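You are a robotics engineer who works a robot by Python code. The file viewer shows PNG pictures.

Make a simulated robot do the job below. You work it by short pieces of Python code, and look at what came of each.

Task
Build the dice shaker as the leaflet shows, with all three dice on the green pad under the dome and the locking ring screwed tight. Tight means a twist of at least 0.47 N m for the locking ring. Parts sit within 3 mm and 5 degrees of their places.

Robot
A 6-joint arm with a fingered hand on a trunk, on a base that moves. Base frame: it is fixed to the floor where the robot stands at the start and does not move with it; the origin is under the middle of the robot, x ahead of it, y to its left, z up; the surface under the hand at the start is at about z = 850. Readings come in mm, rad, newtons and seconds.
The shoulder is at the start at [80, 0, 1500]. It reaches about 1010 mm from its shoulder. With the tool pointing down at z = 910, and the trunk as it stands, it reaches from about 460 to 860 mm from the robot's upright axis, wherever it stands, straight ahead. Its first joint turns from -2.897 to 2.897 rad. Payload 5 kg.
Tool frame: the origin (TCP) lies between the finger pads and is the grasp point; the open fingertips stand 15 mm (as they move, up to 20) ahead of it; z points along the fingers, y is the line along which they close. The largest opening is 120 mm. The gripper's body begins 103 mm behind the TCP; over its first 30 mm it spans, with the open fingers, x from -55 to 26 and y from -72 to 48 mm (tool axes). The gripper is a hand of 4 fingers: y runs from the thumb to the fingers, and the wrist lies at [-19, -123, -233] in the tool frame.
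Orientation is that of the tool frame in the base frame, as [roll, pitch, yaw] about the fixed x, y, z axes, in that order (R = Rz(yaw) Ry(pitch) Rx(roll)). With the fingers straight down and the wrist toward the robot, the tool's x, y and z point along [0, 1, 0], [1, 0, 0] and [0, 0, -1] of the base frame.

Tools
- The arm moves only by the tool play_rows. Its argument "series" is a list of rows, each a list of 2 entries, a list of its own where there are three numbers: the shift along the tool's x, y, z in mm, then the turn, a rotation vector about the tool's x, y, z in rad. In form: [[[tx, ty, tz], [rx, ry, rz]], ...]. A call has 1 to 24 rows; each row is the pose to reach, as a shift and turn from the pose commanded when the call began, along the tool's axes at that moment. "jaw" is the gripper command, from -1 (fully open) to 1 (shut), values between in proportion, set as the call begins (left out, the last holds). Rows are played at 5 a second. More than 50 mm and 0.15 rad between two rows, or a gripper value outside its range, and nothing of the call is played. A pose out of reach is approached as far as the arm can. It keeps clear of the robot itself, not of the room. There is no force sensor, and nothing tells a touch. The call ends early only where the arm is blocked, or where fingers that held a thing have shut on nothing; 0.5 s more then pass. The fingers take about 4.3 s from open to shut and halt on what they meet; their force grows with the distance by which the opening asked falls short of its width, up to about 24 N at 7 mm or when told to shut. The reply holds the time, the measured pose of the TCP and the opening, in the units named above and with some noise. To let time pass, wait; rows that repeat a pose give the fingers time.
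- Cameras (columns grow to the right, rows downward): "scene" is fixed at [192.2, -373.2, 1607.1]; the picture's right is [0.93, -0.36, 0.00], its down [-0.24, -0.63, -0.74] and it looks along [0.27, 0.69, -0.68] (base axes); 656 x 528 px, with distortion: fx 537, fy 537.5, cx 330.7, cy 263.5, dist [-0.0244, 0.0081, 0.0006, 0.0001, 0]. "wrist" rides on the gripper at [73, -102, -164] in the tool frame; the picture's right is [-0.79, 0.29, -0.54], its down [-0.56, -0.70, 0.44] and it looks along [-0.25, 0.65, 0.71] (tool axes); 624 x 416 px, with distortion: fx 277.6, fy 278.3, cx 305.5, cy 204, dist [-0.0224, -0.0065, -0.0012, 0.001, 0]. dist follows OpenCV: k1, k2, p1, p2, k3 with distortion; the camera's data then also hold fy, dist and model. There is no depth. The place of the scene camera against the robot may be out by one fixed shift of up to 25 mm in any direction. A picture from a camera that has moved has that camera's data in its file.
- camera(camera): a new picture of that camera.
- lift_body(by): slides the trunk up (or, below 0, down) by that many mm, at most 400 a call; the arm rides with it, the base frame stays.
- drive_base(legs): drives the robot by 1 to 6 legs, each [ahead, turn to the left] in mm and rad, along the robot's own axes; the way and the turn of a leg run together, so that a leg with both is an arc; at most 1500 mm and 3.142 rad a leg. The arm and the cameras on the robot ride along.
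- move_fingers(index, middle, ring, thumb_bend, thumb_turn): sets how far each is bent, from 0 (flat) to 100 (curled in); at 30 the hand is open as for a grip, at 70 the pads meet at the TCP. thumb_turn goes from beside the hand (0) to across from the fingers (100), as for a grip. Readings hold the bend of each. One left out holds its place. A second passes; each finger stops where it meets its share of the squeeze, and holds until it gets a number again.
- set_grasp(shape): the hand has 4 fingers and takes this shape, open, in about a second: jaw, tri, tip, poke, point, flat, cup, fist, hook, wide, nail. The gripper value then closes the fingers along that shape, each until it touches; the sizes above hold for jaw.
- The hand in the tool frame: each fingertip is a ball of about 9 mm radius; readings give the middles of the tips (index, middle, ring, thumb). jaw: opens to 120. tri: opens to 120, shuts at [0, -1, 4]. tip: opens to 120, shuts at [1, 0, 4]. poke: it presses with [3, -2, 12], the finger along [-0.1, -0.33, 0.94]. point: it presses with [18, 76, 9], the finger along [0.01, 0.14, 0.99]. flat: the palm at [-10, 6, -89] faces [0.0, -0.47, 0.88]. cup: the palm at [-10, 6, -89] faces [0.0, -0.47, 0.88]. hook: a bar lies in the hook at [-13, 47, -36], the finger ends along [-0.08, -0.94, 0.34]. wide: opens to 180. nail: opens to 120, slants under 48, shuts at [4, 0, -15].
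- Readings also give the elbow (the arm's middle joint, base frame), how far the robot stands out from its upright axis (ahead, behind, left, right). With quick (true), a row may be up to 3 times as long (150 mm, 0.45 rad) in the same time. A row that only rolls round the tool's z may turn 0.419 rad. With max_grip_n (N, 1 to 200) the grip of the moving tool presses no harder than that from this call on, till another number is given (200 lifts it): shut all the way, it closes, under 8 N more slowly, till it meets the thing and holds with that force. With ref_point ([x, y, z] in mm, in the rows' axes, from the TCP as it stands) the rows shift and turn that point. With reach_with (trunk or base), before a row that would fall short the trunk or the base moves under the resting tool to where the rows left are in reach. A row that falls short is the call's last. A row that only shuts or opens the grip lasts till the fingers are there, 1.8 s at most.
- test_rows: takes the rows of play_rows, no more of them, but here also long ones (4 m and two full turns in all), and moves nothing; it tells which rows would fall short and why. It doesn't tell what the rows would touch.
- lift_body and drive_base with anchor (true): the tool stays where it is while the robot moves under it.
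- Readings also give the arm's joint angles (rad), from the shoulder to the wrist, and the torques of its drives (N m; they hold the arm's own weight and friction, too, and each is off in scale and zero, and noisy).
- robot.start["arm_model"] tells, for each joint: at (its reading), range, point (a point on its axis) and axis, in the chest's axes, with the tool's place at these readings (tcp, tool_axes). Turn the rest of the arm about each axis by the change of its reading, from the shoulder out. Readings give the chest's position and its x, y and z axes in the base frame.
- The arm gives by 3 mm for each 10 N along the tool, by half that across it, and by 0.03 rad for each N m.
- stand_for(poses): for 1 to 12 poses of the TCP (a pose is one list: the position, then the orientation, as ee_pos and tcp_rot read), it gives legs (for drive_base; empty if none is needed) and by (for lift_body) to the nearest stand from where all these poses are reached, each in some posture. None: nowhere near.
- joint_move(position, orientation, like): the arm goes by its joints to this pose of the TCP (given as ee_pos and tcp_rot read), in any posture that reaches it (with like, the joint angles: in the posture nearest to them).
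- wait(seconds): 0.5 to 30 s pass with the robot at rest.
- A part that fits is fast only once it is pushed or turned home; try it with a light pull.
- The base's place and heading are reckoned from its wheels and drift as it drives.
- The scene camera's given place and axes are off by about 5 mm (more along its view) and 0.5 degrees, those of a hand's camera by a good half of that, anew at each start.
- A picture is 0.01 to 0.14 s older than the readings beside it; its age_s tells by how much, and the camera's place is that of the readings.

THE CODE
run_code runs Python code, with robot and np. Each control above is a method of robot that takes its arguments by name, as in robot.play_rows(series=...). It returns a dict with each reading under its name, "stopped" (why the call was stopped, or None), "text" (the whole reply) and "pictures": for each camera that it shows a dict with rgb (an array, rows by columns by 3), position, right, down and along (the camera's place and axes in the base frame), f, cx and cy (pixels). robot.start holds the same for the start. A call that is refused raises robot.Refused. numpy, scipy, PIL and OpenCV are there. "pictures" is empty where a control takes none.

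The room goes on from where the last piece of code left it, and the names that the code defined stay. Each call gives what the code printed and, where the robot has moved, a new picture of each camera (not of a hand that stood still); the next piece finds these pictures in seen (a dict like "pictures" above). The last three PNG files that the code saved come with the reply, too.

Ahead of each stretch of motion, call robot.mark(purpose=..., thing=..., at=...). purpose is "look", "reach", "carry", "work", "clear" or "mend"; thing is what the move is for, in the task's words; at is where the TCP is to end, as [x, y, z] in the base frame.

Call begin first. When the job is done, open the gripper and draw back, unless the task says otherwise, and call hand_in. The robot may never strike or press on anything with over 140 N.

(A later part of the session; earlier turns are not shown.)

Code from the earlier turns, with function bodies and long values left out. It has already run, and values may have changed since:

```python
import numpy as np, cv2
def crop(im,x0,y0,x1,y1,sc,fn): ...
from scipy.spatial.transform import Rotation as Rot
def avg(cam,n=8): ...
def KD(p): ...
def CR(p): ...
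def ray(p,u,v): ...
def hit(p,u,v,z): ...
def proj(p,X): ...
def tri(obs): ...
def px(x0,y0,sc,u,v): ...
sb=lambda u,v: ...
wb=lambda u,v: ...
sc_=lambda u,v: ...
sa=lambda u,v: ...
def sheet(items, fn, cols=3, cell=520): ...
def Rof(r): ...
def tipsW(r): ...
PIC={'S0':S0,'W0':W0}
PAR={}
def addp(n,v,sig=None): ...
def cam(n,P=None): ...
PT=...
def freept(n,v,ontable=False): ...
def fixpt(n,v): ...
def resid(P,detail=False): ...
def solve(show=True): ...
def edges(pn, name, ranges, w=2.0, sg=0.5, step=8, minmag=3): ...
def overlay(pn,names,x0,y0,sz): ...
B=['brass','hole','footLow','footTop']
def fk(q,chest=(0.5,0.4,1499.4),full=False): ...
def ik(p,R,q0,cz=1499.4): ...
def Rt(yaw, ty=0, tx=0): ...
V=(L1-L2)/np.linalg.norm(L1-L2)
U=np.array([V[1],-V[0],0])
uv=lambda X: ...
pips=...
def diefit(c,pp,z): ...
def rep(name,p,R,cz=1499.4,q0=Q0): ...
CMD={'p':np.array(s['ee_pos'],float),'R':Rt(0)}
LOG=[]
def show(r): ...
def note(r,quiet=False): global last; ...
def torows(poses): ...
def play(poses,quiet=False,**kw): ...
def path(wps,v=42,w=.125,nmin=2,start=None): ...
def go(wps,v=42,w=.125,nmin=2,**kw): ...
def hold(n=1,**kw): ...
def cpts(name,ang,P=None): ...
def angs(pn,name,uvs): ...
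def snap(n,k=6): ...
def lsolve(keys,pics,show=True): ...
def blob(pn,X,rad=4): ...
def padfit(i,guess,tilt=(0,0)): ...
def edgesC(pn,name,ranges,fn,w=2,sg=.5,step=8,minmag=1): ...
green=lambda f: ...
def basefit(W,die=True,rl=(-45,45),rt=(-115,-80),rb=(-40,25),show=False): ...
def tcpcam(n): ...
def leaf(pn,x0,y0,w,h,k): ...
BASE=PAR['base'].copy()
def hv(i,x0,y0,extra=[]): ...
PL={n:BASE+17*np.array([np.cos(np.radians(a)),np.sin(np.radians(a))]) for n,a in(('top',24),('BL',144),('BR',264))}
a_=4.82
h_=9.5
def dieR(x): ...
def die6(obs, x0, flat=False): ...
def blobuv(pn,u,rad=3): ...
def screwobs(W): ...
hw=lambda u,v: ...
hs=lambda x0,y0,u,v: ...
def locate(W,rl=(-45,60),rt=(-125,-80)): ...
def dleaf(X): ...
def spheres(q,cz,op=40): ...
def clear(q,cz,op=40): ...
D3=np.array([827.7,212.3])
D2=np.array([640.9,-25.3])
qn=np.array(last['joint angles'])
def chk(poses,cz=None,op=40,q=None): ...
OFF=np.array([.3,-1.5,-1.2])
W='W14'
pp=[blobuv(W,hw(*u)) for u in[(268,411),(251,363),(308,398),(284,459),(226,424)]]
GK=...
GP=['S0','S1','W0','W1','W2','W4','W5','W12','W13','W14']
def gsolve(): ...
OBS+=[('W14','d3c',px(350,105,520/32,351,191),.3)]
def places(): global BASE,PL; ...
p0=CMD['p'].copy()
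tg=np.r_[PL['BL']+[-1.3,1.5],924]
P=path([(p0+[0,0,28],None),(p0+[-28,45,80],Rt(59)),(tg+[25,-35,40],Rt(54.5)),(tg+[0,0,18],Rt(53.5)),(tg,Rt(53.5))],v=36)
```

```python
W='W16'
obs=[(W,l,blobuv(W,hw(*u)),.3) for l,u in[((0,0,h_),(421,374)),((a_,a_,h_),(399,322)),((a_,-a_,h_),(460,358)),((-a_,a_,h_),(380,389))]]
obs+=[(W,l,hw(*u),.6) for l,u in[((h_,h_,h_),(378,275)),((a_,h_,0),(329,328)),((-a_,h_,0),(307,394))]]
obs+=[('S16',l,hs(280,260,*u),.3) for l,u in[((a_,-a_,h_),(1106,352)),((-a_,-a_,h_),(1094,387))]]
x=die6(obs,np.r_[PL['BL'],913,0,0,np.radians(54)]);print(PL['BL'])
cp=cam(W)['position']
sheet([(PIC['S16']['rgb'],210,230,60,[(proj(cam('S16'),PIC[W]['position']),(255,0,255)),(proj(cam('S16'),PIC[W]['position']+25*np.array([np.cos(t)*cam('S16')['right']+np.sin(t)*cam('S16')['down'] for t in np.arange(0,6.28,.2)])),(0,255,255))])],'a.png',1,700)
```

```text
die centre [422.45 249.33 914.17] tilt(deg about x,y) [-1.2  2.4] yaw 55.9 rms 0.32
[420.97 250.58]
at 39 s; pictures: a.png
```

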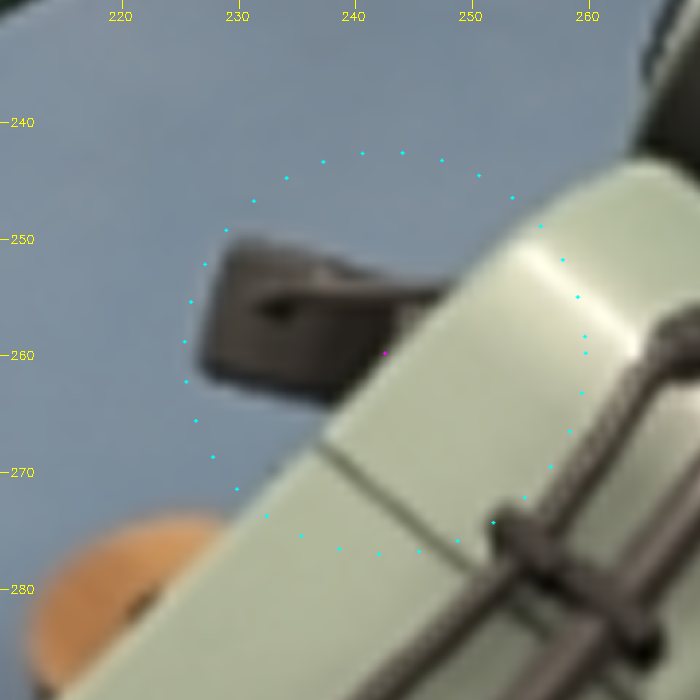

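```python
r=go([(CMD['p']+[-1.3,1.0,-4.5],Rt(52.2)),(CMD['p']+[-1.3,1.0,-8.6],Rt(52))],v=5)
r=hold(1,open=34)
snap('W17');snap('S17');locate('W17');hv(17,280,260,[np.r_[PL['BL'],915]])
```

```text
t 40.7 stop None pos [419.2, 251.4, 914.5] dpos [ 0.83 -1.68 -0.9 ] drot(mrad) [0.8 1.9 4.6] w 14.8 cz 1501.2
   bend [64.0, 100.0, 100.0, 65.0, 100.0] tips [[2.1, 15.8, 4.6], [-11.2, -3.4, -69.1], [-33.2, -4.2, -78.5], [2.0, -17.5, 2.4]] tq [-0.06, 7.34, -0.92, 11.0, 0.46, 0.83, 0.02]
t 42.4 stop None pos [419.5, 251.4, 914.9] dpos [ 1.13 -1.68 -0.5 ] drot(mrad) [0.8 1.9 4.6] w 34.9 cz 1501.2
   bend [57.0, 94.0, 95.0, 58.0, 100.0] tips [[1.0, 25.8, 5.4], [-10.5, -4.6, -56.7], [-32.6, -8.1, -66.3], [0.2, -27.3, 3.4]] tq [0.39, 7.38, -1.04, 9.88, 0.4, 0.98, 0.03]
eW17 [0.821, -0.09, -0.296, 0.0, 0.003, -0.0] +- [0.881, 0.573, 0.518, 0.002, 0.004, 0.003]
{('W17', 'scL'): [-0.01, -0.25], ('W17', 'footLow'): [0.01, 0.19, 13.0], ('W17', 'footTop'): [-0.07, 0.13, 6.0]}
at 42 s; pictures: scene, wrist, a.png
```

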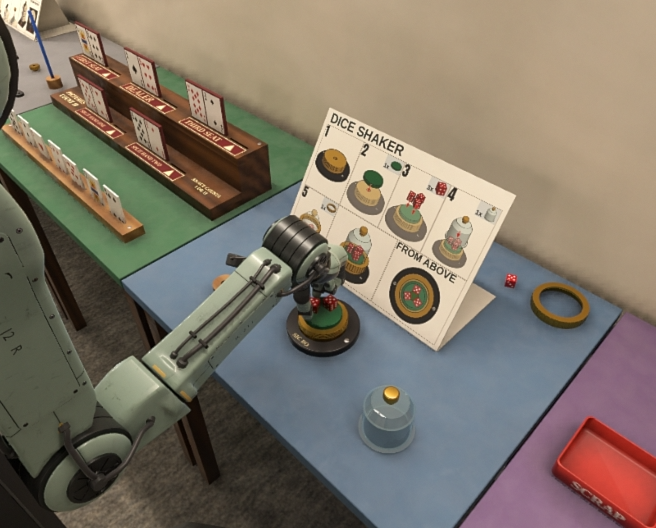

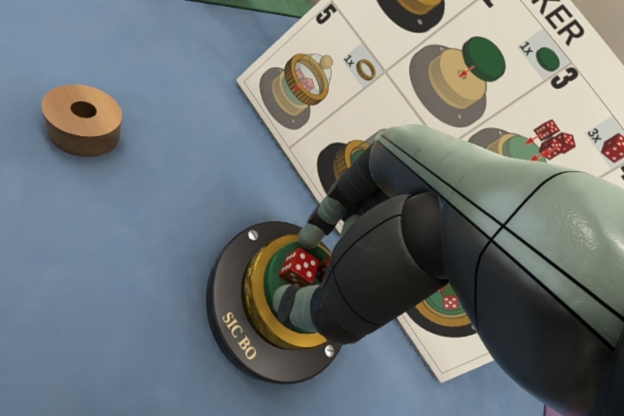

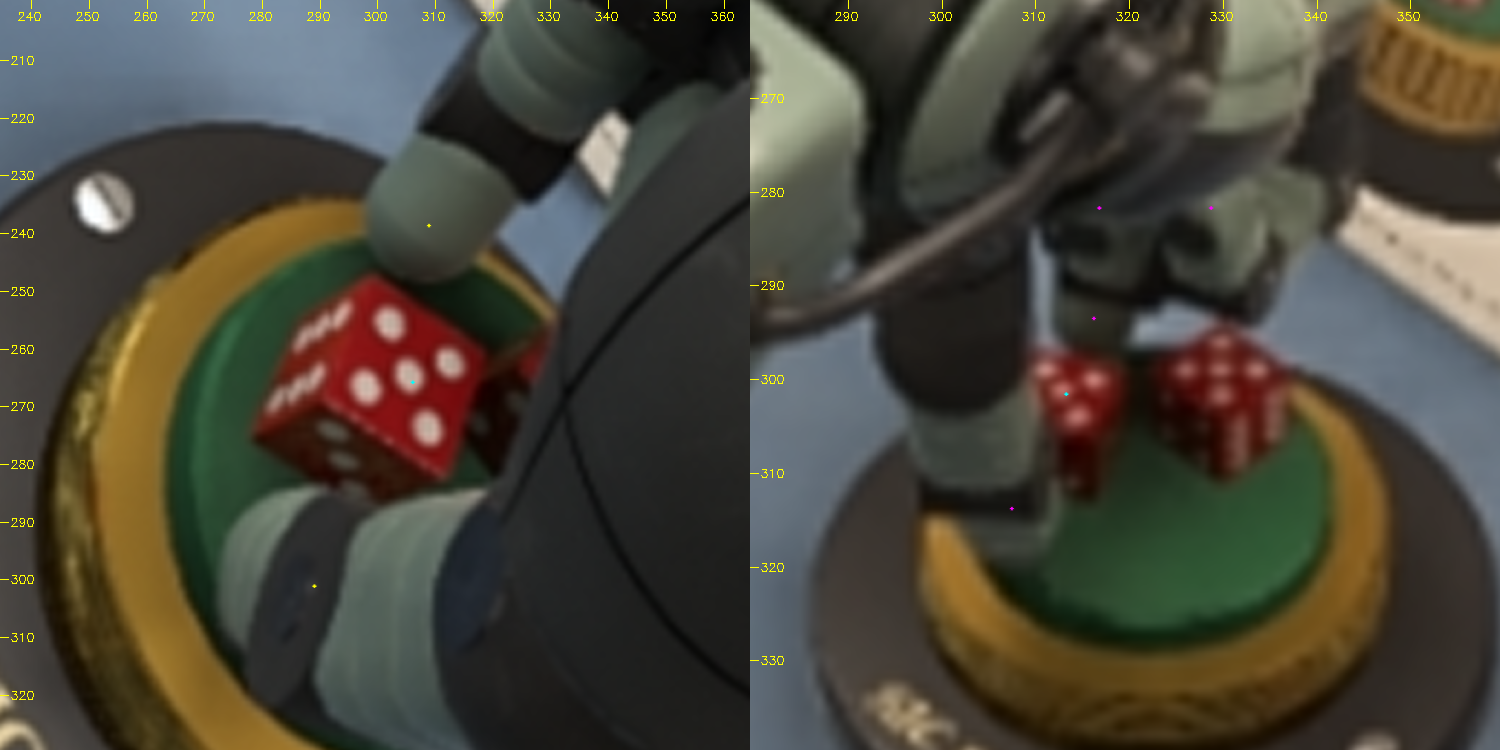

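```python
W='W17'
obs=[(W,l,blobuv(W,hw(*u)),.3) for l,u in[((0,0,h_),(409,374)),((a_,a_,h_),(390,322)),((a_,-a_,h_),(450,362)),((-a_,a_,h_),(366,386)),((-a_,-a_,h_),(428,427))]]
obs+=[('S17',l,hs(280,260,*u),.3) for l,u in[((0,0,h_),(1062,392)),((a_,a_,h_),(1046,369)),((a_,-a_,h_),(1094,379)),((-a_,-a_,h_),(1078,416))]]
xd2=die6(obs,np.r_[PL['BL'],905,0,0,np.radians(54)]);print(PL['BL'])
D3=PAR['d3c'].copy();DOME=PAR['dome'].copy()
_clear=clear
def clear(q,cz,op=40):
    o=_clear(q,cz,op);S=spheres(q,cz,op)
    if DOME is not None:o['dome']=int(min((np.hypot(np.clip(np.linalg.norm(X[:,:2]-DOME,axis=1)-40,0,None),np.clip(X[:,2]-950,0,None))-r_).min() for X,r_ in S.values()))
    return o
qf=np.array([-.09,1.1,0,.5,.63,-1.3,-.8])
for cz in(1340,1300,1260,1220):
    res=[]
    for yaw in(44.5,47.5,50.5,54):
        for ty in(8,12,16,20,24):
            for tx in(0,-4,-8):
                q,e=ik(np.r_[D3,867],Rt(yaw,ty,tx),qf,cz)
                if e<.1 and q[3]>.33: c_=clear(q,cz);res.append((c_['cam'],yaw,ty,tx,round(q[3],2),c_['wrist'],c_['fore'],c_['dome']))
    print(cz,sorted(res)[::-1][:3],[x for x in sorted(res)[::-1] if x[1]==50.5][:2],[x for x in sorted(res)[::-1] if x[3]==-4][:2])
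for R_ in(Rt(-6,18,-4),Rt(-6,18,-8),Rt(-9,22,-4)):
    for cz in(1500,1540):print(cz,ik(np.r_[PL['BR'],915],R_,qn,cz))
```

```text
die centre [420.41 251.4  905.49] tilt(deg about x,y) [-0.41  1.2 ] yaw 51.4 rms 0.23
[420.97 250.58]
1340 [(-4, 50.5, 12, -8, np.float64(0.4), 66, 58, 111), (-5, 47.5, 8, 0, np.float64(0.43), 33, 31, 127), (-5, 44.5, 16, -8, np.float64(0.5), 66, 60, 94)] [(-4, 50.5, 12, -8, np.float64(0.4), 66, 58, 111), (-10, 50.5, 8, -4, np.float64(0.48), 44, 42, 111)] [(-7, 47.5, 12, -4, np.float64(0.38), 54, 49, 122), (-9, 44.5, 12, -4, np.float64(0.53), 47, 45, 102)]
1300 [(10, 47.5, 20, -8, np.float64(0.38), 87, 71, 98), (6, 50.5, 16, -8, np.float64(0.45), 79, 65, 93), (4, 44.5, 20, -8, np.float64(0.56), 79, 68, 74)] [(6, 50.5, 16, -8, np.float64(0.45), 79, 65, 93), (-3, 50.5, 12, -4, np.float64(0.51), 59, 50, 98)] [(1, 47.5, 16, -4, np.float64(0.42), 68, 57, 104), (-2, 44.5, 16, -4, np.float64(0.57), 62, 54, 85)]
1260 [(21, 47.5, 24, -8, np.float64(0.41), 100, 77, 82), (17, 44.5, 24, -4, np.float64(0.34), 93, 72, 98), (16, 50.5, 20, -8, np.float64(0.46), 92, 72, 79)] [(16, 50.5, 20, -8, np.float64(0.46), 92, 72, 79), (6, 50.5, 16, -4, np.float64(0.49), 73, 58, 84)] [(17, 44.5, 24, -4, np.float64(0.34), 93, 72, 98), (12, 47.5, 20, -4, np.float64(0.42), 83, 65, 92)]
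1220 [(27, 50.5, 24, -8, np.float64(0.42), 105, 78, 65), (24, 54, 20, -8, np.float64(0.44), 98, 73, 66), (23, 47.5, 24, -4, np.float64(0.37), 98, 72, 81)] [(27, 50.5, 24, -8, np.float64(0.42), 105, 78, 65), (17, 50.5, 20, -4, np.float64(0.44), 88, 65, 72)] [(23, 47.5, 24, -4, np.float64(0.37), 98, 72, 81), (17, 50.5, 20, -4, np.float64(0.44), 88, 65, 72)]
1500 (array([-0.63, -0.31,  0.  ,  2.05, -0.32, -1.04,  0.92]), np.float64(4.958936927880874e-13))
1540 (array([-0.63, -0.31,  0.  ,  1.94, -0.34, -0.93,  0.96]), np.float64(2.664092808193373e-13))
1500 (array([-0.69, -0.33,  0.  ,  2.04, -0.43, -0.99,  1.02]), np.float64(7.310367676298847e-13))
1540 (array([-0.69, -0.33,  0.  ,  1.92, -0.47, -0.88,  1.09]), np.float64(5.805815639564303e-12))
1500 (array([-0.63, -0.33,  0.  ,  2.05, -0.32, -0.99,  1.  ]), np.float64(3.471990634711738e-13))
1540 (array([-0.63, -0.33,  0.  ,  1.93, -0.35, -0.88,  1.05]), np.float64(9.58356582432888e-13))
at 42 s; pictures: none, as the robot has not moved
```

```python
c=cam('S0');print('table back edge',[ (hit(c,*u,849.7)@U).round(1) for u in[(620,309),sc_(410,0),sc_(979,300)]],[(hit(cam('W14'),*u,849.7)@U).round(1) for u in[(340,44),(392,124)]])
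rr=[l[0] for l in LOG if abs(l[0]['t']-22.3)<.05][0]
c=cam('S10');L=[];tt=np.arange(0,6.28,.15)
for k,(X,r_) in spheres(rr['joint angles'],1501.2).items():
    if k in('palm','fing'):
        for x_ in X:L.append((proj(c,x_+r_*(np.cos(tt)[:,None]*c['right']+np.sin(tt)[:,None]*c['down'])),(255,0,255)))
sheet([(PIC['S10']['rgb'],225,190,110,L)],'a.png',1,900)
R3=Rt(49.5,22,-6);DZ=270
Vh=V.copy();tg3=np.r_[D3,897]-12*V-4*U
xy=lambda u,v,z:u*U+v*V+np.array([0,0,z])
p0=CMD['p'].copy()
P=path([(p0+[0,0,30],None),(xy(505,-40,1030),Rt(52,6,-1)),(xy(640,-190,1160),Rt(50,17,-4)),(tg3+[0,0,DZ]-OFF,R3)],v=42);q=chk(P)
for dz in np.linspace(0,DZ,7):print(dz,clear(q,1501.2-dz))
q=chk(path([(np.r_[D3,867]-OFF,R3)],v=8,start=(tg3-OFF,R3)),cz=1501.2-DZ,q=q)
print(robot.test_rows(series=torows(P))['text'])
```

```text
table back edge [np.float64(933.5), np.float64(934.1), np.float64(935.9)] [np.float64(932.5), np.float64(931.1)]
rows 17 ikerr 0.0 {'upper': 322, 'fore': 227, 'wrist': 251, 'neck': 166, 'palm': 125, 'cam': 201, 'fing': 75, 'wall': 23, 'tab': 206, 'dome': 118} qmin [-0.47 -0.15  0.55  0.26 -1.92 -0.71] qmax [ 0.14  1.13  2.15  0.79 -1.31 -0.42]
0.0 {'upper': 328, 'fore': 227, 'wrist': 251, 'neck': 166, 'palm': 155, 'cam': 201, 'fing': 81, 'wall': 23, 'tab': 432, 'dome': 338}
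45.0 {'upper': 302, 'fore': 191, 'wrist': 218, 'neck': 130, 'palm': 119, 'cam': 158, 'fing': 55, 'wall': 23, 'tab': 387, 'dome': 293}
90.0 {'upper': 280, 'fore': 157, 'wrist': 186, 'neck': 101, 'palm': 89, 'cam': 116, 'fing': 53, 'wall': 23, 'tab': 342, 'dome': 248}
135.0 {'upper': 258, 'fore': 128, 'wrist': 154, 'neck': 81, 'palm': 68, 'cam': 76, 'fing': 64, 'wall': 23, 'tab': 297, 'dome': 203}
180.0 {'upper': 237, 'fore': 107, 'wrist': 128, 'neck': 76, 'palm': 65, 'cam': 43, 'fing': 78, 'wall': 23, 'tab': 252, 'dome': 158}
225.0 {'upper': 215, 'fore': 96, 'wrist': 110, 'neck': 86, 'palm': 79, 'cam': 29, 'fing': 93, 'wall': 23, 'tab': 207, 'dome': 113}
270.0 {'upper': 193, 'fore': 86, 'wrist': 104, 'neck': 99, 'palm': 96, 'cam': 27, 'fing': 111, 'wall': 23, 'tab': 162, 'dome': 68}
rows 6 ikerr 0.0 {'upper': 191, 'fore': 71, 'wrist': 95, 'neck': 99, 'palm': 97, 'cam': 20, 'fing': 111, 'wall': 19, 'tab': 154, 'dome': 68} qmin [-0.05  1.13  0.44  0.78 -1.38 -0.77] qmax [-0.03  1.14  0.54  0.79 -1.31 -0.71]
every row is in reach
fingertips at the last pose, as now bent (base frame): [[842.0, 221.0, 1165.0], [843.0, 171.0, 1215.0], [858.0, 153.0, 1215.0], [807.0, 181.0, 1162.0]]
at 42 s; pictures: scene, wrist, a.png
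```

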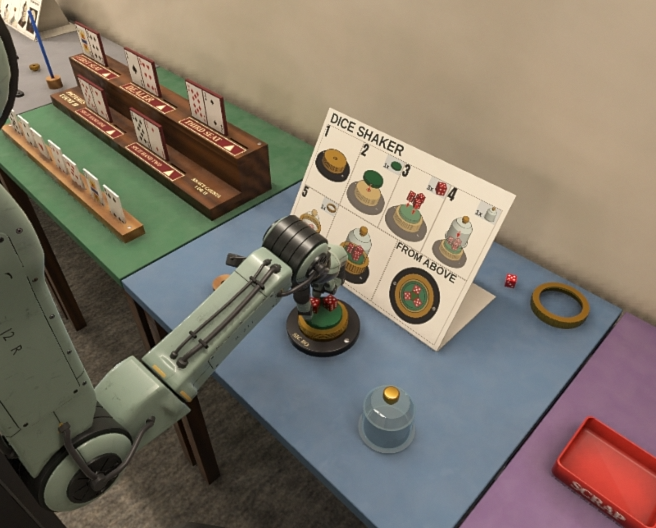

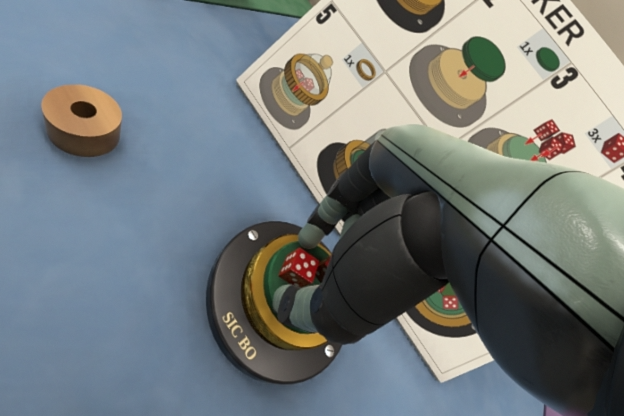

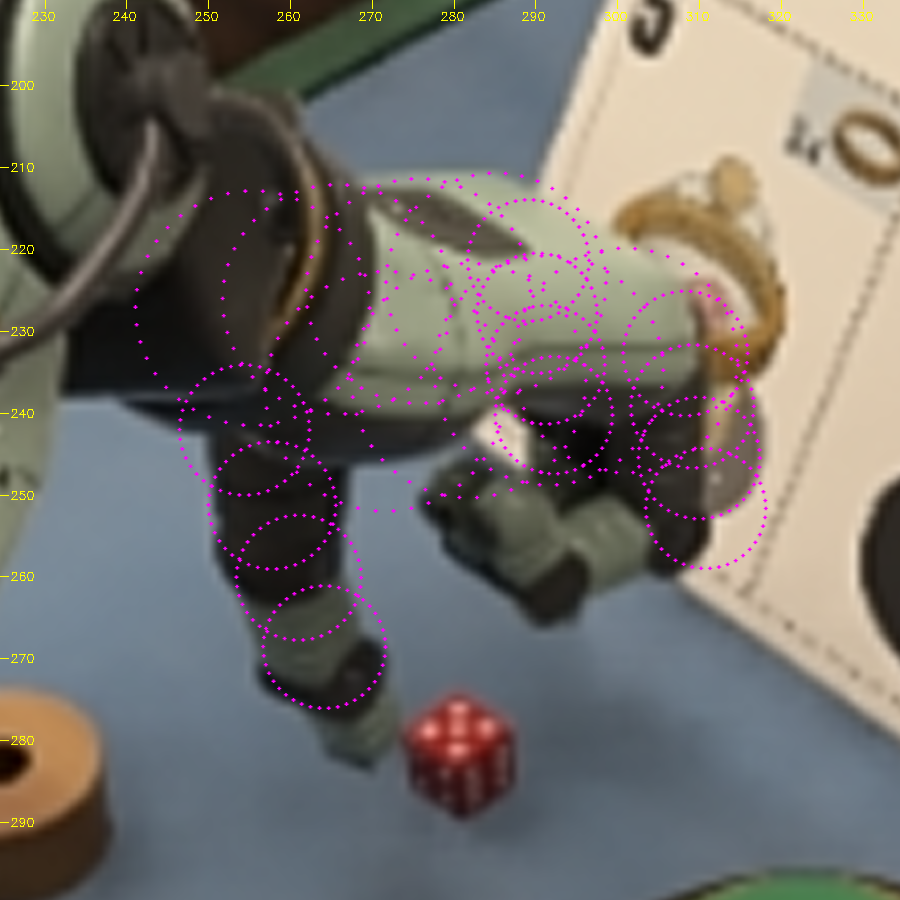

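```python
P=path([(p0+[0,0,30],None),(xy(520,-40,1000),Rt(52,5,-1)),(xy(665,-200,1125),Rt(50,16,-4)),(tg3+[0,0,DZ]-OFF,R3)],v=42);q=chk(P)
robot.mark(purpose='reach',thing='third die',at=[*D3.round(1).tolist(),867])
r=play(P,open=40)
snap('W18');snap('S18');print(r['joint angles'],clear(r['joint angles'],r['chest position'][2]-DZ))
```

```text
rows 16 ikerr 0.0 {'upper': 323, 'fore': 227, 'wrist': 251, 'neck': 165, 'palm': 100, 'cam': 201, 'fing': 64, 'wall': 23, 'tab': 207, 'dome': 102} qmin [-0.47 -0.15  0.55  0.26 -1.81 -0.71] qmax [ 0.13  1.13  2.11  0.78 -1.31 -0.42]
t 46.1 stop None pos [823.5, 203.4, 1167.7] dpos [-2.73  2.51 -0.5 ] drot(mrad) [-5.5 -0.5  1.8] w 38.4 cz 1501.2
   bend [56.0, 93.0, 95.0, 56.0, 100.0] tips [[0.7, 27.8, 5.5], [-11.0, -4.3, -56.0], [-32.6, -8.1, -66.3], [-0.3, -30.7, 2.9]] tq [0.49, 31.81, -0.77, 9.98, 1.28, 0.22, 0.04]
[-0.038, 1.121, 0.0, 0.583, 0.768, -1.403, -0.691] {'upper': 191, 'fore': 82, 'wrist': 99, 'neck': 94, 'palm': 92, 'cam': 22, 'fing': 107, 'wall': 24, 'tab': 160, 'dome': 64}
at 46 s; pictures: scene, wrist
```

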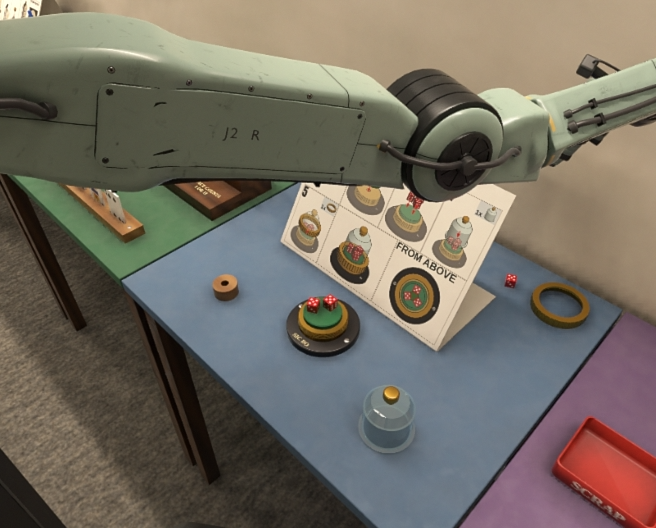

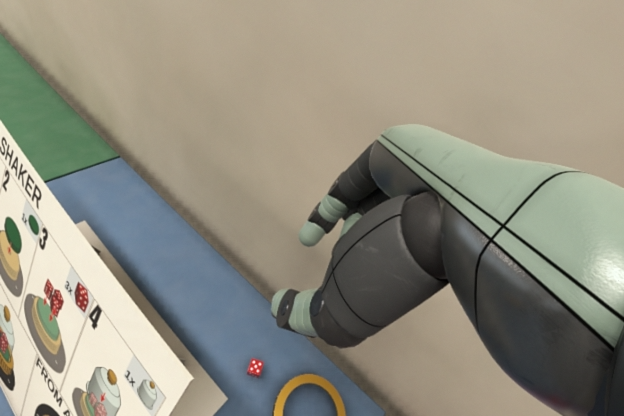

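```python
c=cam('S18');W='W18';cw=cam(W);Rw=CR(cw)
print('cam uv',uv(PIC[W]['position']),'corner',uv(PAR['lTR']),'cam axes in V',Rw.T@V)
ax3=[(proj(c,PIC[W]['position']+np.linspace(0,25,6)[:,None]*Rw[:,i]*(1 if i<2 else -1)),col) for i,col in enumerate([(255,0,0),(0,255,0),(0,0,255)])]
sheet([(PIC['S18']['rgb'],560,35,70,ax3+[(proj(c,PIC[W]['position']+25*(np.cos(tt)[:,None]*c['right']+np.sin(tt)[:,None]*c['down'])),(0,255,255))]),
(PIC[W]['rgb'],170,290,190,[(proj(cw,PAR['lTR']),(255,0,255)),(proj(cw,PT['d3c'](PAR)),(0,255,255)),(proj(cw,cpts('ringTop',tt)),(255,0,255))])],'a.png',2,780)
```

```text
cam uv [ 725.43 -186.69 1338.8 ] corner [ 747.27 -138.5  1114.87] cam axes in V [-0.75 -0.58  0.32]
at 46 s; pictures: a.png
```

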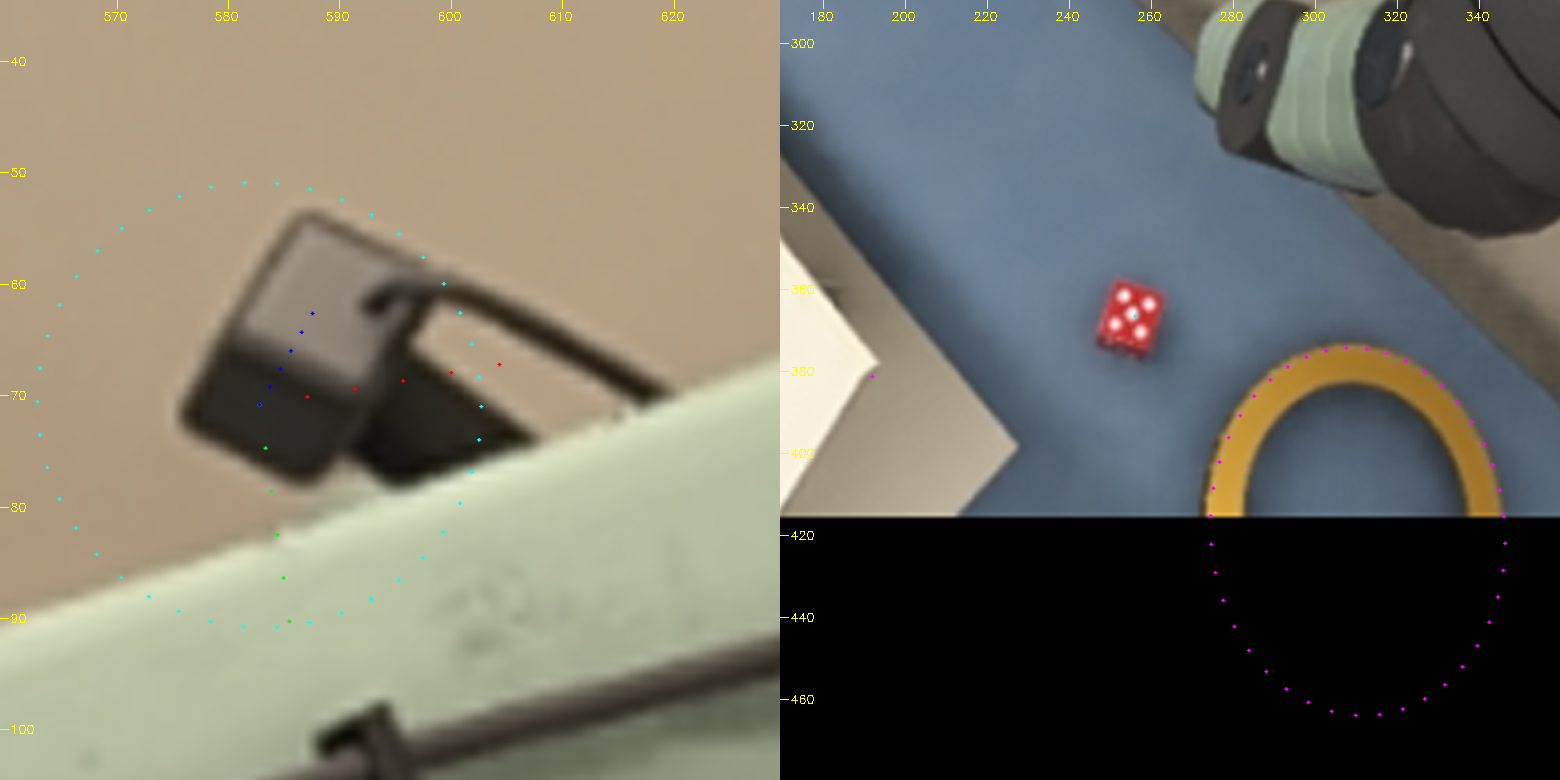

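```python
def lift(by,**kw):
    r=robot.lift_body(by=by,**kw)
    if not kw.get('anchor'):CMD['p']=CMD['p']+[0,0,by]
    return note(r)
OBS+=[('W18','d3c',blobuv('W18',px(170,290,780/190,1132-780,313),2),.3),('W18','lTR',px(170,290,780/190,881-780,363),.8)];edges('W18','ringTop',[(110,250)],2);edges('W18','ringIn',[(110,250)],2)
r=lift(-DZ)
snap('W19');snap('S19');hv(19,480,215,[PT['d3c'](PAR)]);print(tipsW(r))
```

```text
t 50.3 stop None pos [824.1, 203.9, 897.9] dpos [-2.13  3.01 -0.3 ] drot(mrad) [-1.5  1.3  1.1] w 38.4 cz 1229.2
   bend [56.0, 93.0, 95.0, 56.0, 100.0] tips [[0.7, 27.8, 5.5], [-11.0, -4.3, -56.0], [-32.6, -8.1, -66.3], [-0.3, -30.7, 2.9]] tq [0.8, 32.03, -0.74, 9.58, 1.52, 0.32, -0.03]
[[841.18 226.42 895.73]
 [841.1  176.22 945.02]
 [856.01 157.14 946.07]
 [802.96 182.18 892.2 ]]
at 50 s; pictures: scene, wrist, a.png
```

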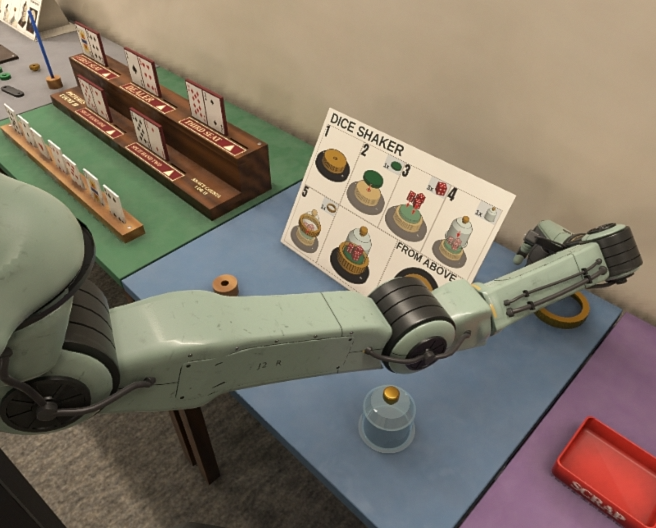

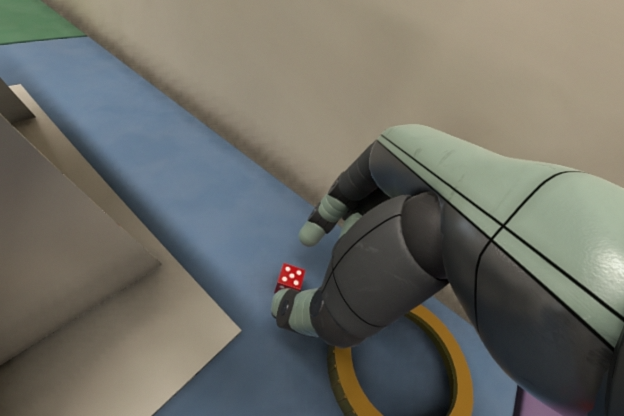

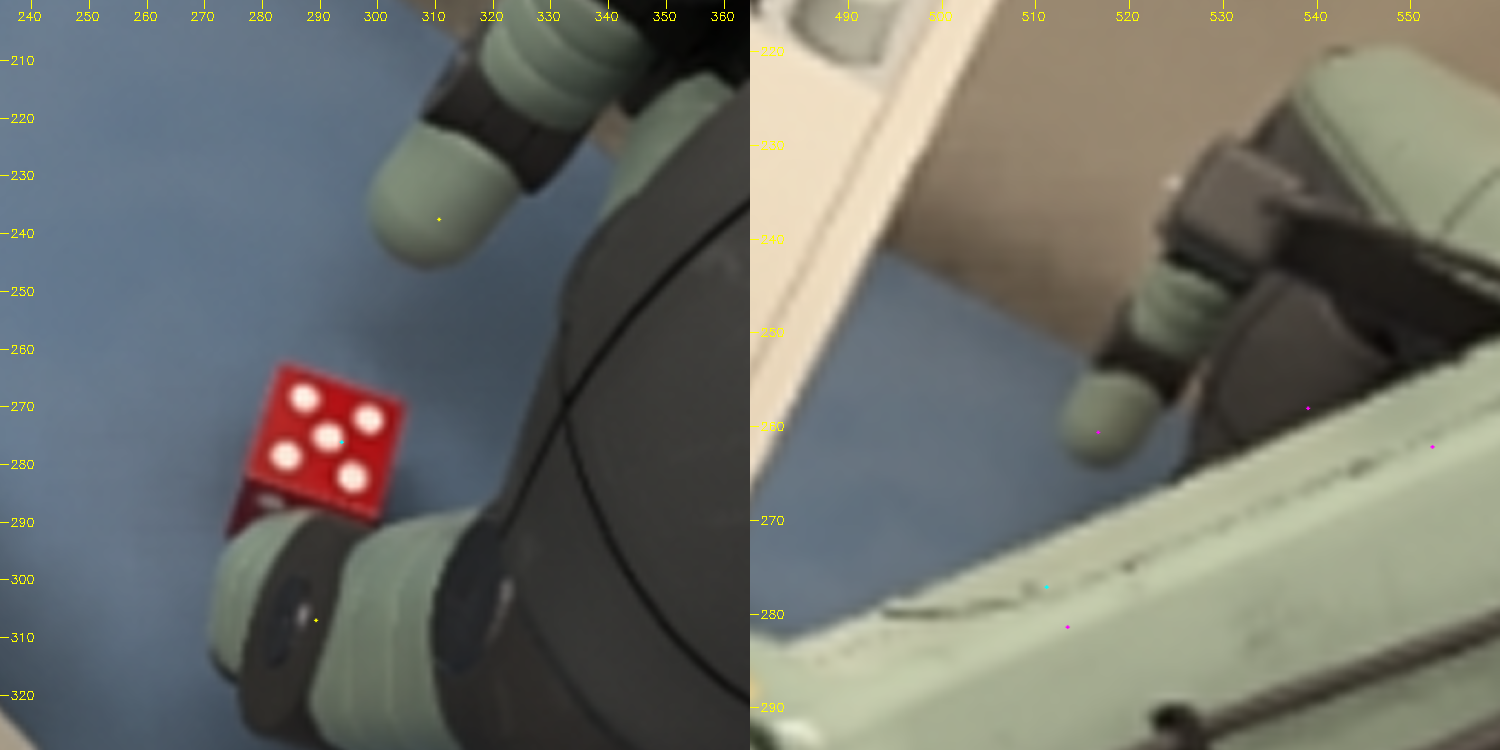

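```python
W='W19';pp=[blobuv(W,hw(*u)) for u in[(328,436),(304,397),(369,418),(352,477),(286,455)]]
OBS+=[(W,'d3c',pp[0],.3)]
print(angs(W,'ringTop',[(425,309),(470,410),(334,352),(355,412)]))
m,a,rr_=diefit(cam(W),pp,868.8);print(m,a,rr_)
mid=np.array(last['ee_pos'])+Rof(last)@[.7,-.9,4.1];print('mid',mid,'by cam',tcpcam(W)+Rof(last)@[.7,-.9,4.1])
sheet([overlay(W,['ringTop','ringIn','ringLow'],315,280,170)],'a.png',1,800)
# die in the camera's frame at the good grasp of die 1
print(CR(cam('W12')).T@(np.array([449.55,247.74,914.09])-cam('W12')['position']))
g=cam(W)['position']+CR(cam(W))@(CR(cam('W12')).T@(np.array([449.55,247.74,914.09+3])-cam('W12')['position']));print('grasp point by die 1',g)
```

```text
[-151, 120, -29, 10]
[823.83 213.28 868.8 ] 50.078244261581425 [6.85 6.79 6.79 6.81]
mid [822.11 204.97 894.3 ] by cam [821.51 205.7  894.76]
[ -4.98  46.24 203.83]
grasp point by die 1 [823.11 206.62 893.98]
at 50 s; pictures: a.png
```

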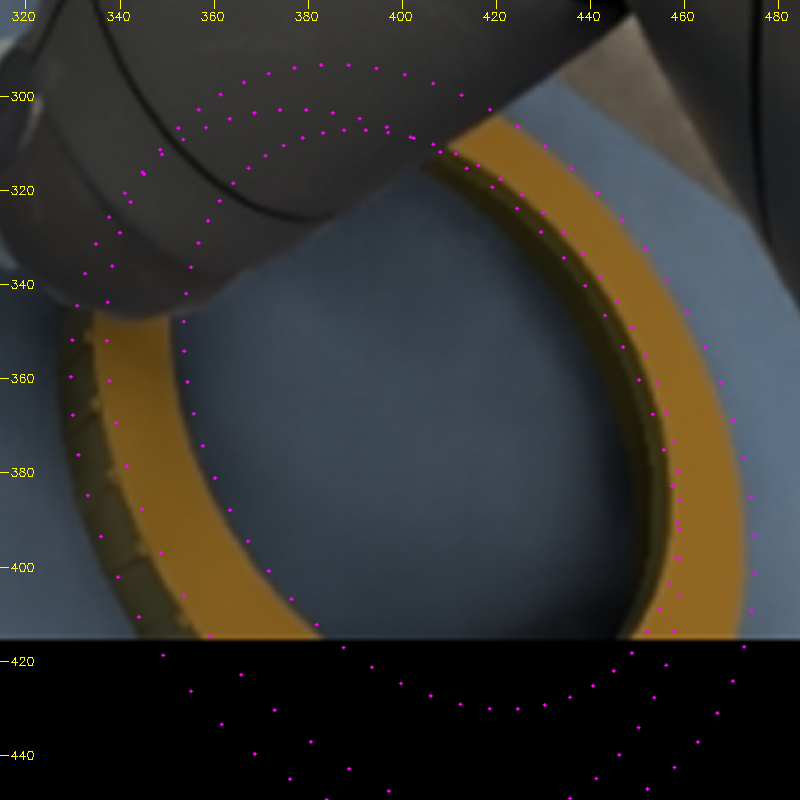

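```python
edges(W,'ringTop',[(120,205),(-28,8)],3.5);edges(W,'ringIn',[(115,205),(-30,20)],3.5);edges(W,'ringLow',[(-20,5)],3.5)
r=go([(CMD['p']+[1.2,6.4,-12],None),(CMD['p']+[1.4,7.4,-32.3],None)],v=14,open=34)
print(tipsW(r)[[0,3]])
r=hold(1,jaw=1,max_grip_n=9)
snap('W20');snap('S20');hv(20,480,215,[np.r_[m]])
```

```text
t 51.8 stop None pos [825.0, 209.4, 867.9] dpos [-2.63  1.11  2.  ] drot(mrad) [-2.2  3.3 -0.2] w 34.1 cz 1229.3
   bend [58.0, 93.0, 95.0, 59.0, 100.0] tips [[1.7, 25.2, 4.2], [-11.0, -3.8, -55.4], [-33.6, -8.1, -65.4], [0.9, -27.4, 3.5]] tq [-1.11, 29.03, -1.27, 8.61, 0.44, 0.12, -0.17]
[[839.92 230.19 867.01]
 [805.08 191.03 862.46]]
t 53.5 stop None pos [824.6, 208.7, 867.1] dpos [-3.03  0.41  1.2 ] drot(mrad) [-2.2  3.3 -0.2] w 17.3 cz 1229.2
   bend [66.0, 97.0, 99.0, 63.0, 100.0] tips [[2.9, 15.5, 5.1], [-11.1, -5.2, -64.0], [-33.0, -7.7, -72.1], [2.2, -19.0, 2.4]] tq [-0.33, 30.45, -0.83, 9.59, 0.95, 0.49, -0.17]
at 53 s; pictures: scene, wrist, a.png
```

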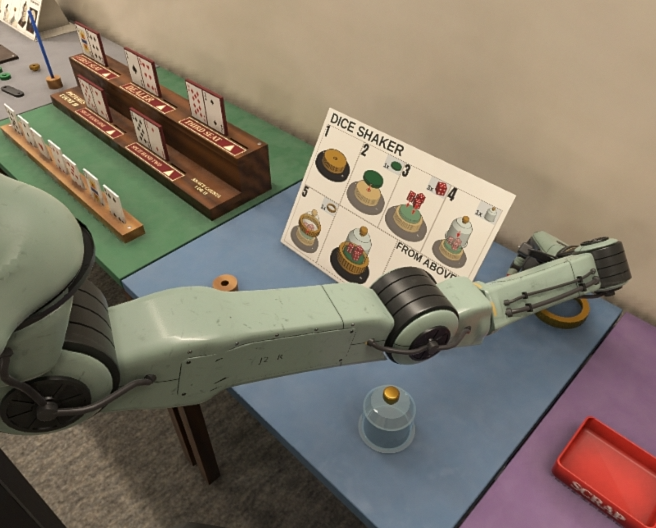

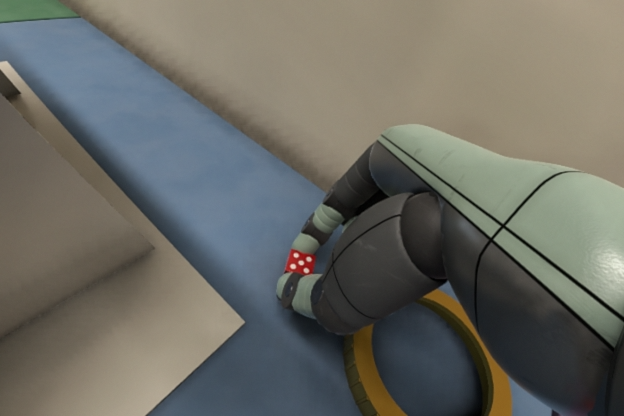

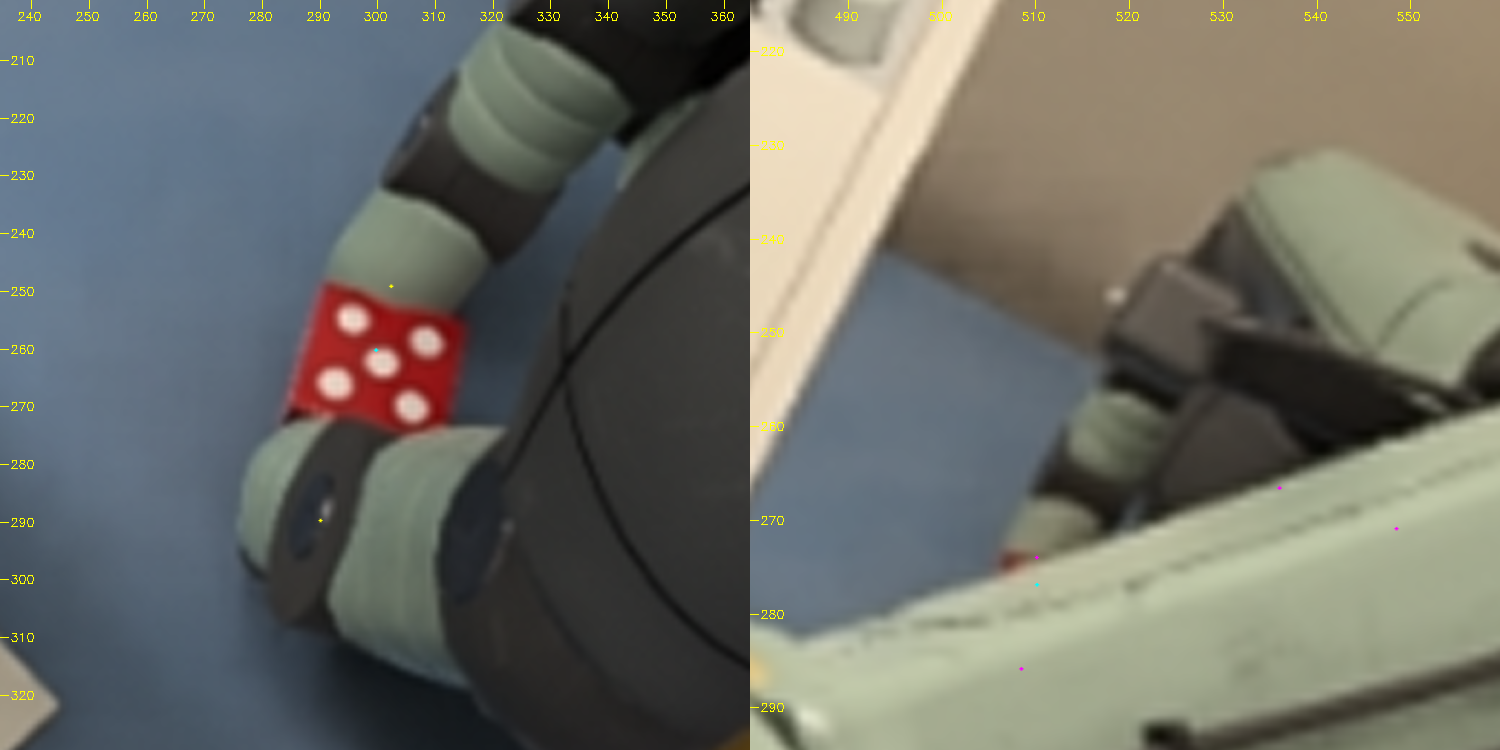

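```python
mc=min(min(v for k,v in clear(last['joint angles'],last['chest position'][2]+dz).items() if k!='wall') for dz in np.linspace(0,DZ,19));print('min clearance',mc)
assert mc>12
robot.mark(purpose='carry',thing='third die',at=[*PL['BR'].round(1).tolist(),913])
r=lift(DZ)
R4=Rt(-6.5,22,-6)
dl=Rot.from_euler('z',-56,degrees=True).apply(np.r_[np.array([824.6,208.7])-m[:2]+[.8,1.6],0])
tg=np.r_[PL['BR'],867+46+12]+dl-OFF
P=path([(xy(665,-205,1100),Rt(35,22,-6)),(xy(510,-50,1000),Rt(3,22,-6)),(tg+[0,0,22],R4),(tg,R4)],v=42);q=chk(P)
assert r['grip_width']>12
r=play(P)
snap('W21');snap('S21');locate('W21');hv(21,285,265,[np.r_[PL['BR'],927]])
```

```text
min clearance 18
t 58.0 stop None pos [826.5, 210.1, 1133.1] dpos [-1.13  1.81 -2.8 ] drot(mrad) [-1.5  2.7 -0.6] w 15.6 cz 1498.3
   bend [64.0, 99.0, 100.0, 64.0, 100.0] tips [[1.5, 16.5, 5.5], [-10.9, -3.7, -66.0], [-32.1, -6.3, -74.7], [0.6, -19.7, 3.0]] tq [-0.31, 31.93, -0.65, 9.05, 1.3, 0.04, 0.07]
rows 16 ikerr 0.0 {'upper': 320, 'fore': 205, 'wrist': 228, 'neck': 138, 'palm': 101, 'cam': 171, 'fing': 52, 'wall': 34, 'tab': 206, 'dome': 87} qmin [-0.62 -0.35  0.61 -0.31 -1.63 -0.71] qmax [ 0.16  1.06  2.22  0.77 -0.97  0.96]
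t 61.2 stop None pos [469.8, 171.8, 989.7] dpos [ 38.75 -50.4   63.5 ] drot(mrad) [  2.9  -1.9 125.9] w 14.9 cz 1498.3
   bend [65.0, 100.0, 100.0, 64.0, 100.0] tips [[1.9, 15.3, 4.5], [-11.9, -3.2, -70.1], [-32.3, -5.2, -77.3], [1.5, -18.1, 2.9]] tq [0.74, 4.3, -0.82, 10.38, 0.09, 1.42, -0.01]
eW21 [0.184, 0.621, -0.137, -0.003, 0.0, -0.001] +- [0.644, 0.88, 0.63, 0.003, 0.002, 0.003]
{('W21', 'scL'): [0.39, 0.04], ('W21', 'footLow'): [0.05, 0.39, 6.0], ('W21', 'footTop'): [-0.02, 0.15, 6.0]}
at 61 s; pictures: scene, wrist, a.png
```

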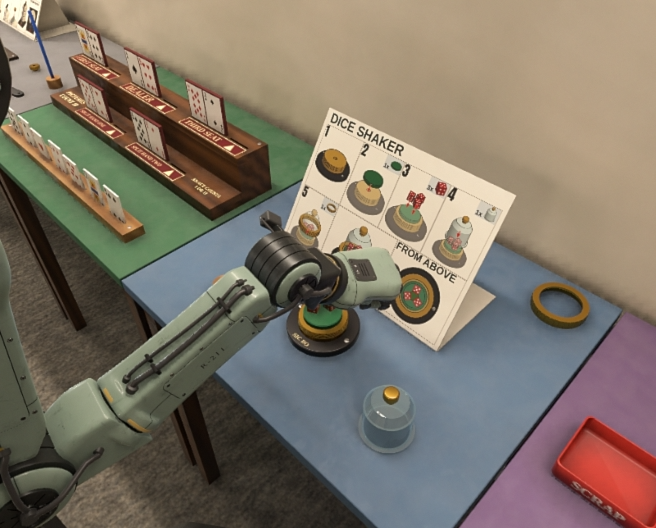

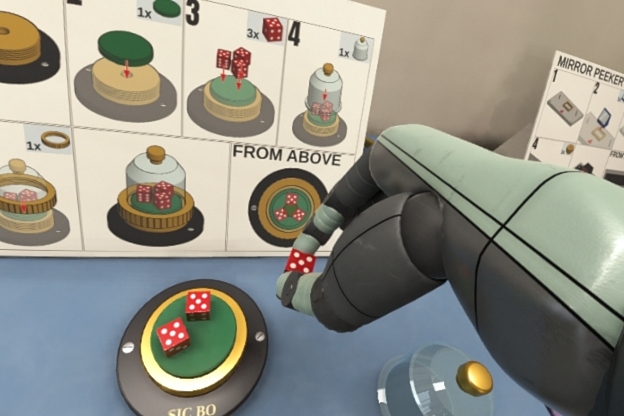

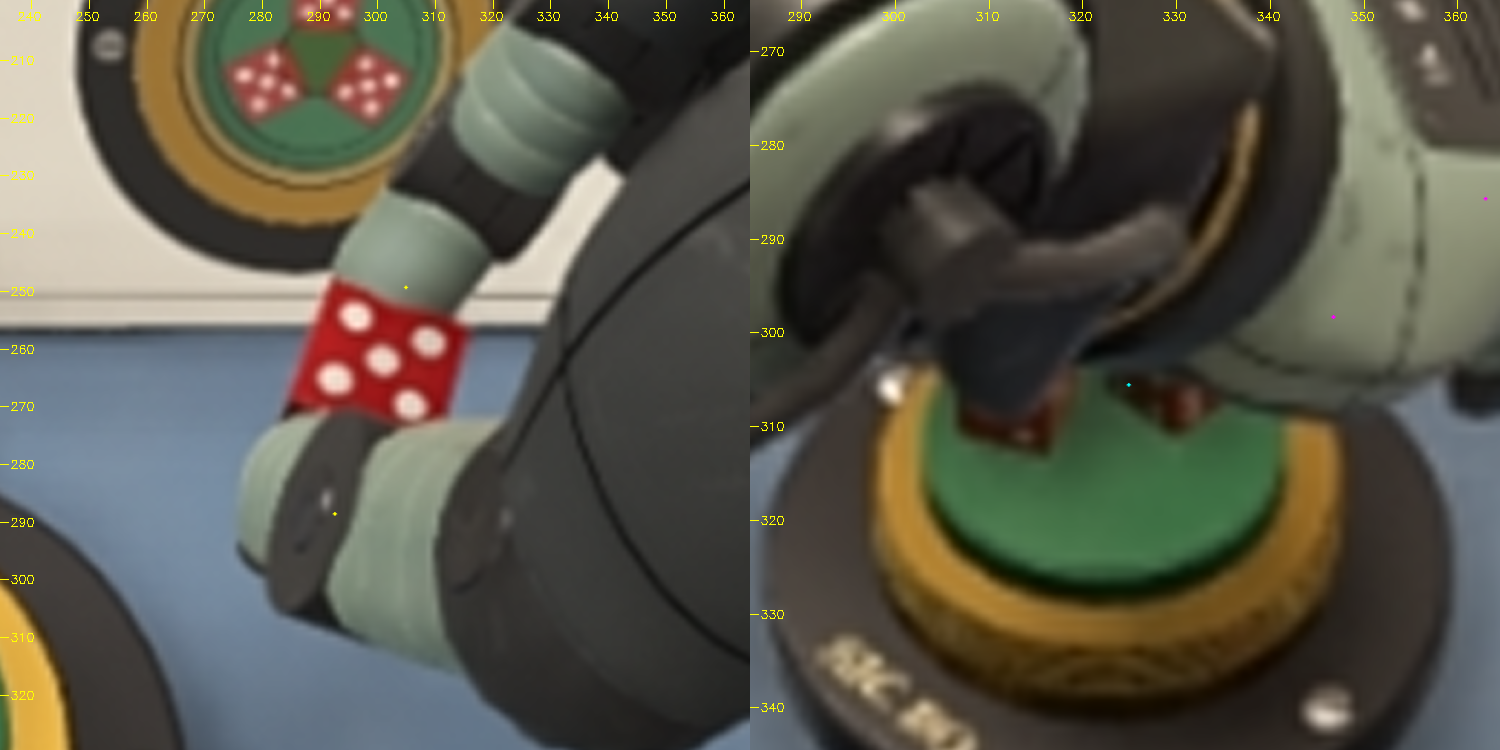

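```python
print(r['text'])
for i,(p,R) in enumerate(P[-7:]):print(len(P)-7+i,np.array(r['ee_pos'])-p,(1000*Rot.from_matrix(Rof(r)@R.T).as_rotvec()).round(1))
```

```text
t: 61.2
ee_pos: [469.8, 171.8, 989.7]
tcp_rot: [3.035, -0.387, 1.584]
grip_width: 14.9
shape: tip
bend: [65.0, 100.0, 100.0, 64.0, 100.0]
fingertips: [[1.9, 15.3, 4.5], [-11.9, -3.2, -70.1], [-32.3, -5.2, -77.3], [1.5, -18.1, 2.9]]
joint angles: [-0.283, -0.284, 0.0, 2.231, 0.089, -1.122, 0.422]
joint torques: [0.74, 4.3, -0.82, 10.38, 0.09, 1.42, -0.01]
elbow: [6.0, -21.3, 1096.6]
out of reach, approached as far as the arm can: row 13 (row 13: the arm would meet the robot's body; short by 16.0 mm and 0.017 rad)
joints allow a turn about the tool's z of: [1.222, -2.094]
trunk travel left (down, up): [-779.0, 61.0]
robot x, y, heading: [1.9, -3.6, -0.004]
stands out: [514.0, 296.0, 338.0, 338.0]
chest position: [-0.4, 0.2, 1498.3]
chest axes: [[1.0, -0.0001, -0.0004], [0.0001, 1.0, 0.0001], [0.0004, -0.0001, 1.0]]
9 [-73.8   45.91 -45.18] [   3.2   -1.4 -209.7]
10 [-43.22  28.87 -27.47] [   3.2   -1.5 -123.5]
11 [-14.44  10.23  -8.42] [  3.1  -1.6 -33.1]
12 [ 10.99 -15.21   7.07] [ 3.  -1.7 24.4]
13 [ 32.77 -42.33  24.97] [ 3.  -1.8 83.4]
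14 [ 38.75 -50.4   49.49] [  2.9  -1.9 125.9]
15 [ 38.75 -50.4   63.5 ] [  2.9  -1.9 125.9]
at 61 s; pictures: none, as the robot has not moved
```

```python
t=robot.test_rows(series=[[[0,0,0],[0,0,0]]]);print({k:v for k,v in t.items() if k!='pictures'});print(tipsW(r))
for d in([300,0,0],[0,300,0],[0,0,-300]):print(robot.test_rows(series=[[d,[0,0,0]]])['text'])
W='W21'
obs=[(W,l,blobuv(W,hw(*u)),.2) for l,u in[((0,0,h_),(382,360)),((a_,a_,h_),(356,316)),((a_,-a_,h_),(428,342)),((-a_,a_,h_),(335,378)),((-a_,-a_,h_),(410,405))]]
obs+=[(W,l,hw(*u),.6) for l,u in[((h_,h_,h_),(333,274)),((h_,-h_,h_),(471,323))]]
x=die6(obs,np.r_[470,173,982,0,0,0]);print(x[:3]-r['ee_pos'])
sheet([overlay(W,B,105,265,170),overlay(W,['domeLow'],365,300,140),overlay('S21',['ringTop','ringIn','ringLow'],522,268,76)],'a.png')
```

```text
{'stopped': None, 'text': 'every row is in reach\nfingertips at the last pose, as now bent (base frame): [[483.0, 181.0, 985.0], [458.0, 141.0, 1048.0], [455.0, 119.0, 1046.0], [450.0, 181.0, 984.0]]', 'every row is in reach': '', 'fingertips at the last pose, as now bent (base frame)': [[483.0, 181.0, 985.0], [458.0, 141.0, 1048.0], [455.0, 119.0, 1046.0], [450.0, 181.0, 984.0]]}
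[[ 485.45  174.84  987.78]
 [ 459.65  134.46 1049.44]
 [ 457.18  112.92 1048.17]
 [ 452.07  174.77  985.81]]
every row is in reach
fingertips at the last pose, as now bent (base frame): [[479.0, 459.0, 1098.0], [454.0, 420.0, 1160.0], [452.0, 397.0, 1158.0], [446.0, 459.0, 1096.0]]
every row is in reach
fingertips at the last pose, as now bent (base frame): [[781.0, 173.0, 1014.0], [756.0, 134.0, 1077.0], [754.0, 111.0, 1075.0], [748.0, 173.0, 1013.0]]
would fall short: row 1 (row 1: joint 3 at its end (1 is at the shoulder); short by 156.0 mm and 0.0 rad; no clear posture reaches the last pose from here; it does with the base -200.0 mm ahead and 0.0 to the left; with reach_with the robot looks for a place from which the rows are in reach)
fingertips at the last pose, as now bent (base frame): [[453.0, 69.0, 1262.0], [428.0, 29.0, 1325.0], [425.0, 6.0, 1323.0], [420.0, 69.0, 1261.0]]
die centre [471.08 174.9  981.95] tilt(deg about x,y) [-0.79 -1.47] yaw -0.0 rms 0.21
[ 1.28  3.1  -7.75]
at 61 s; pictures: scene, wrist, a.png
```

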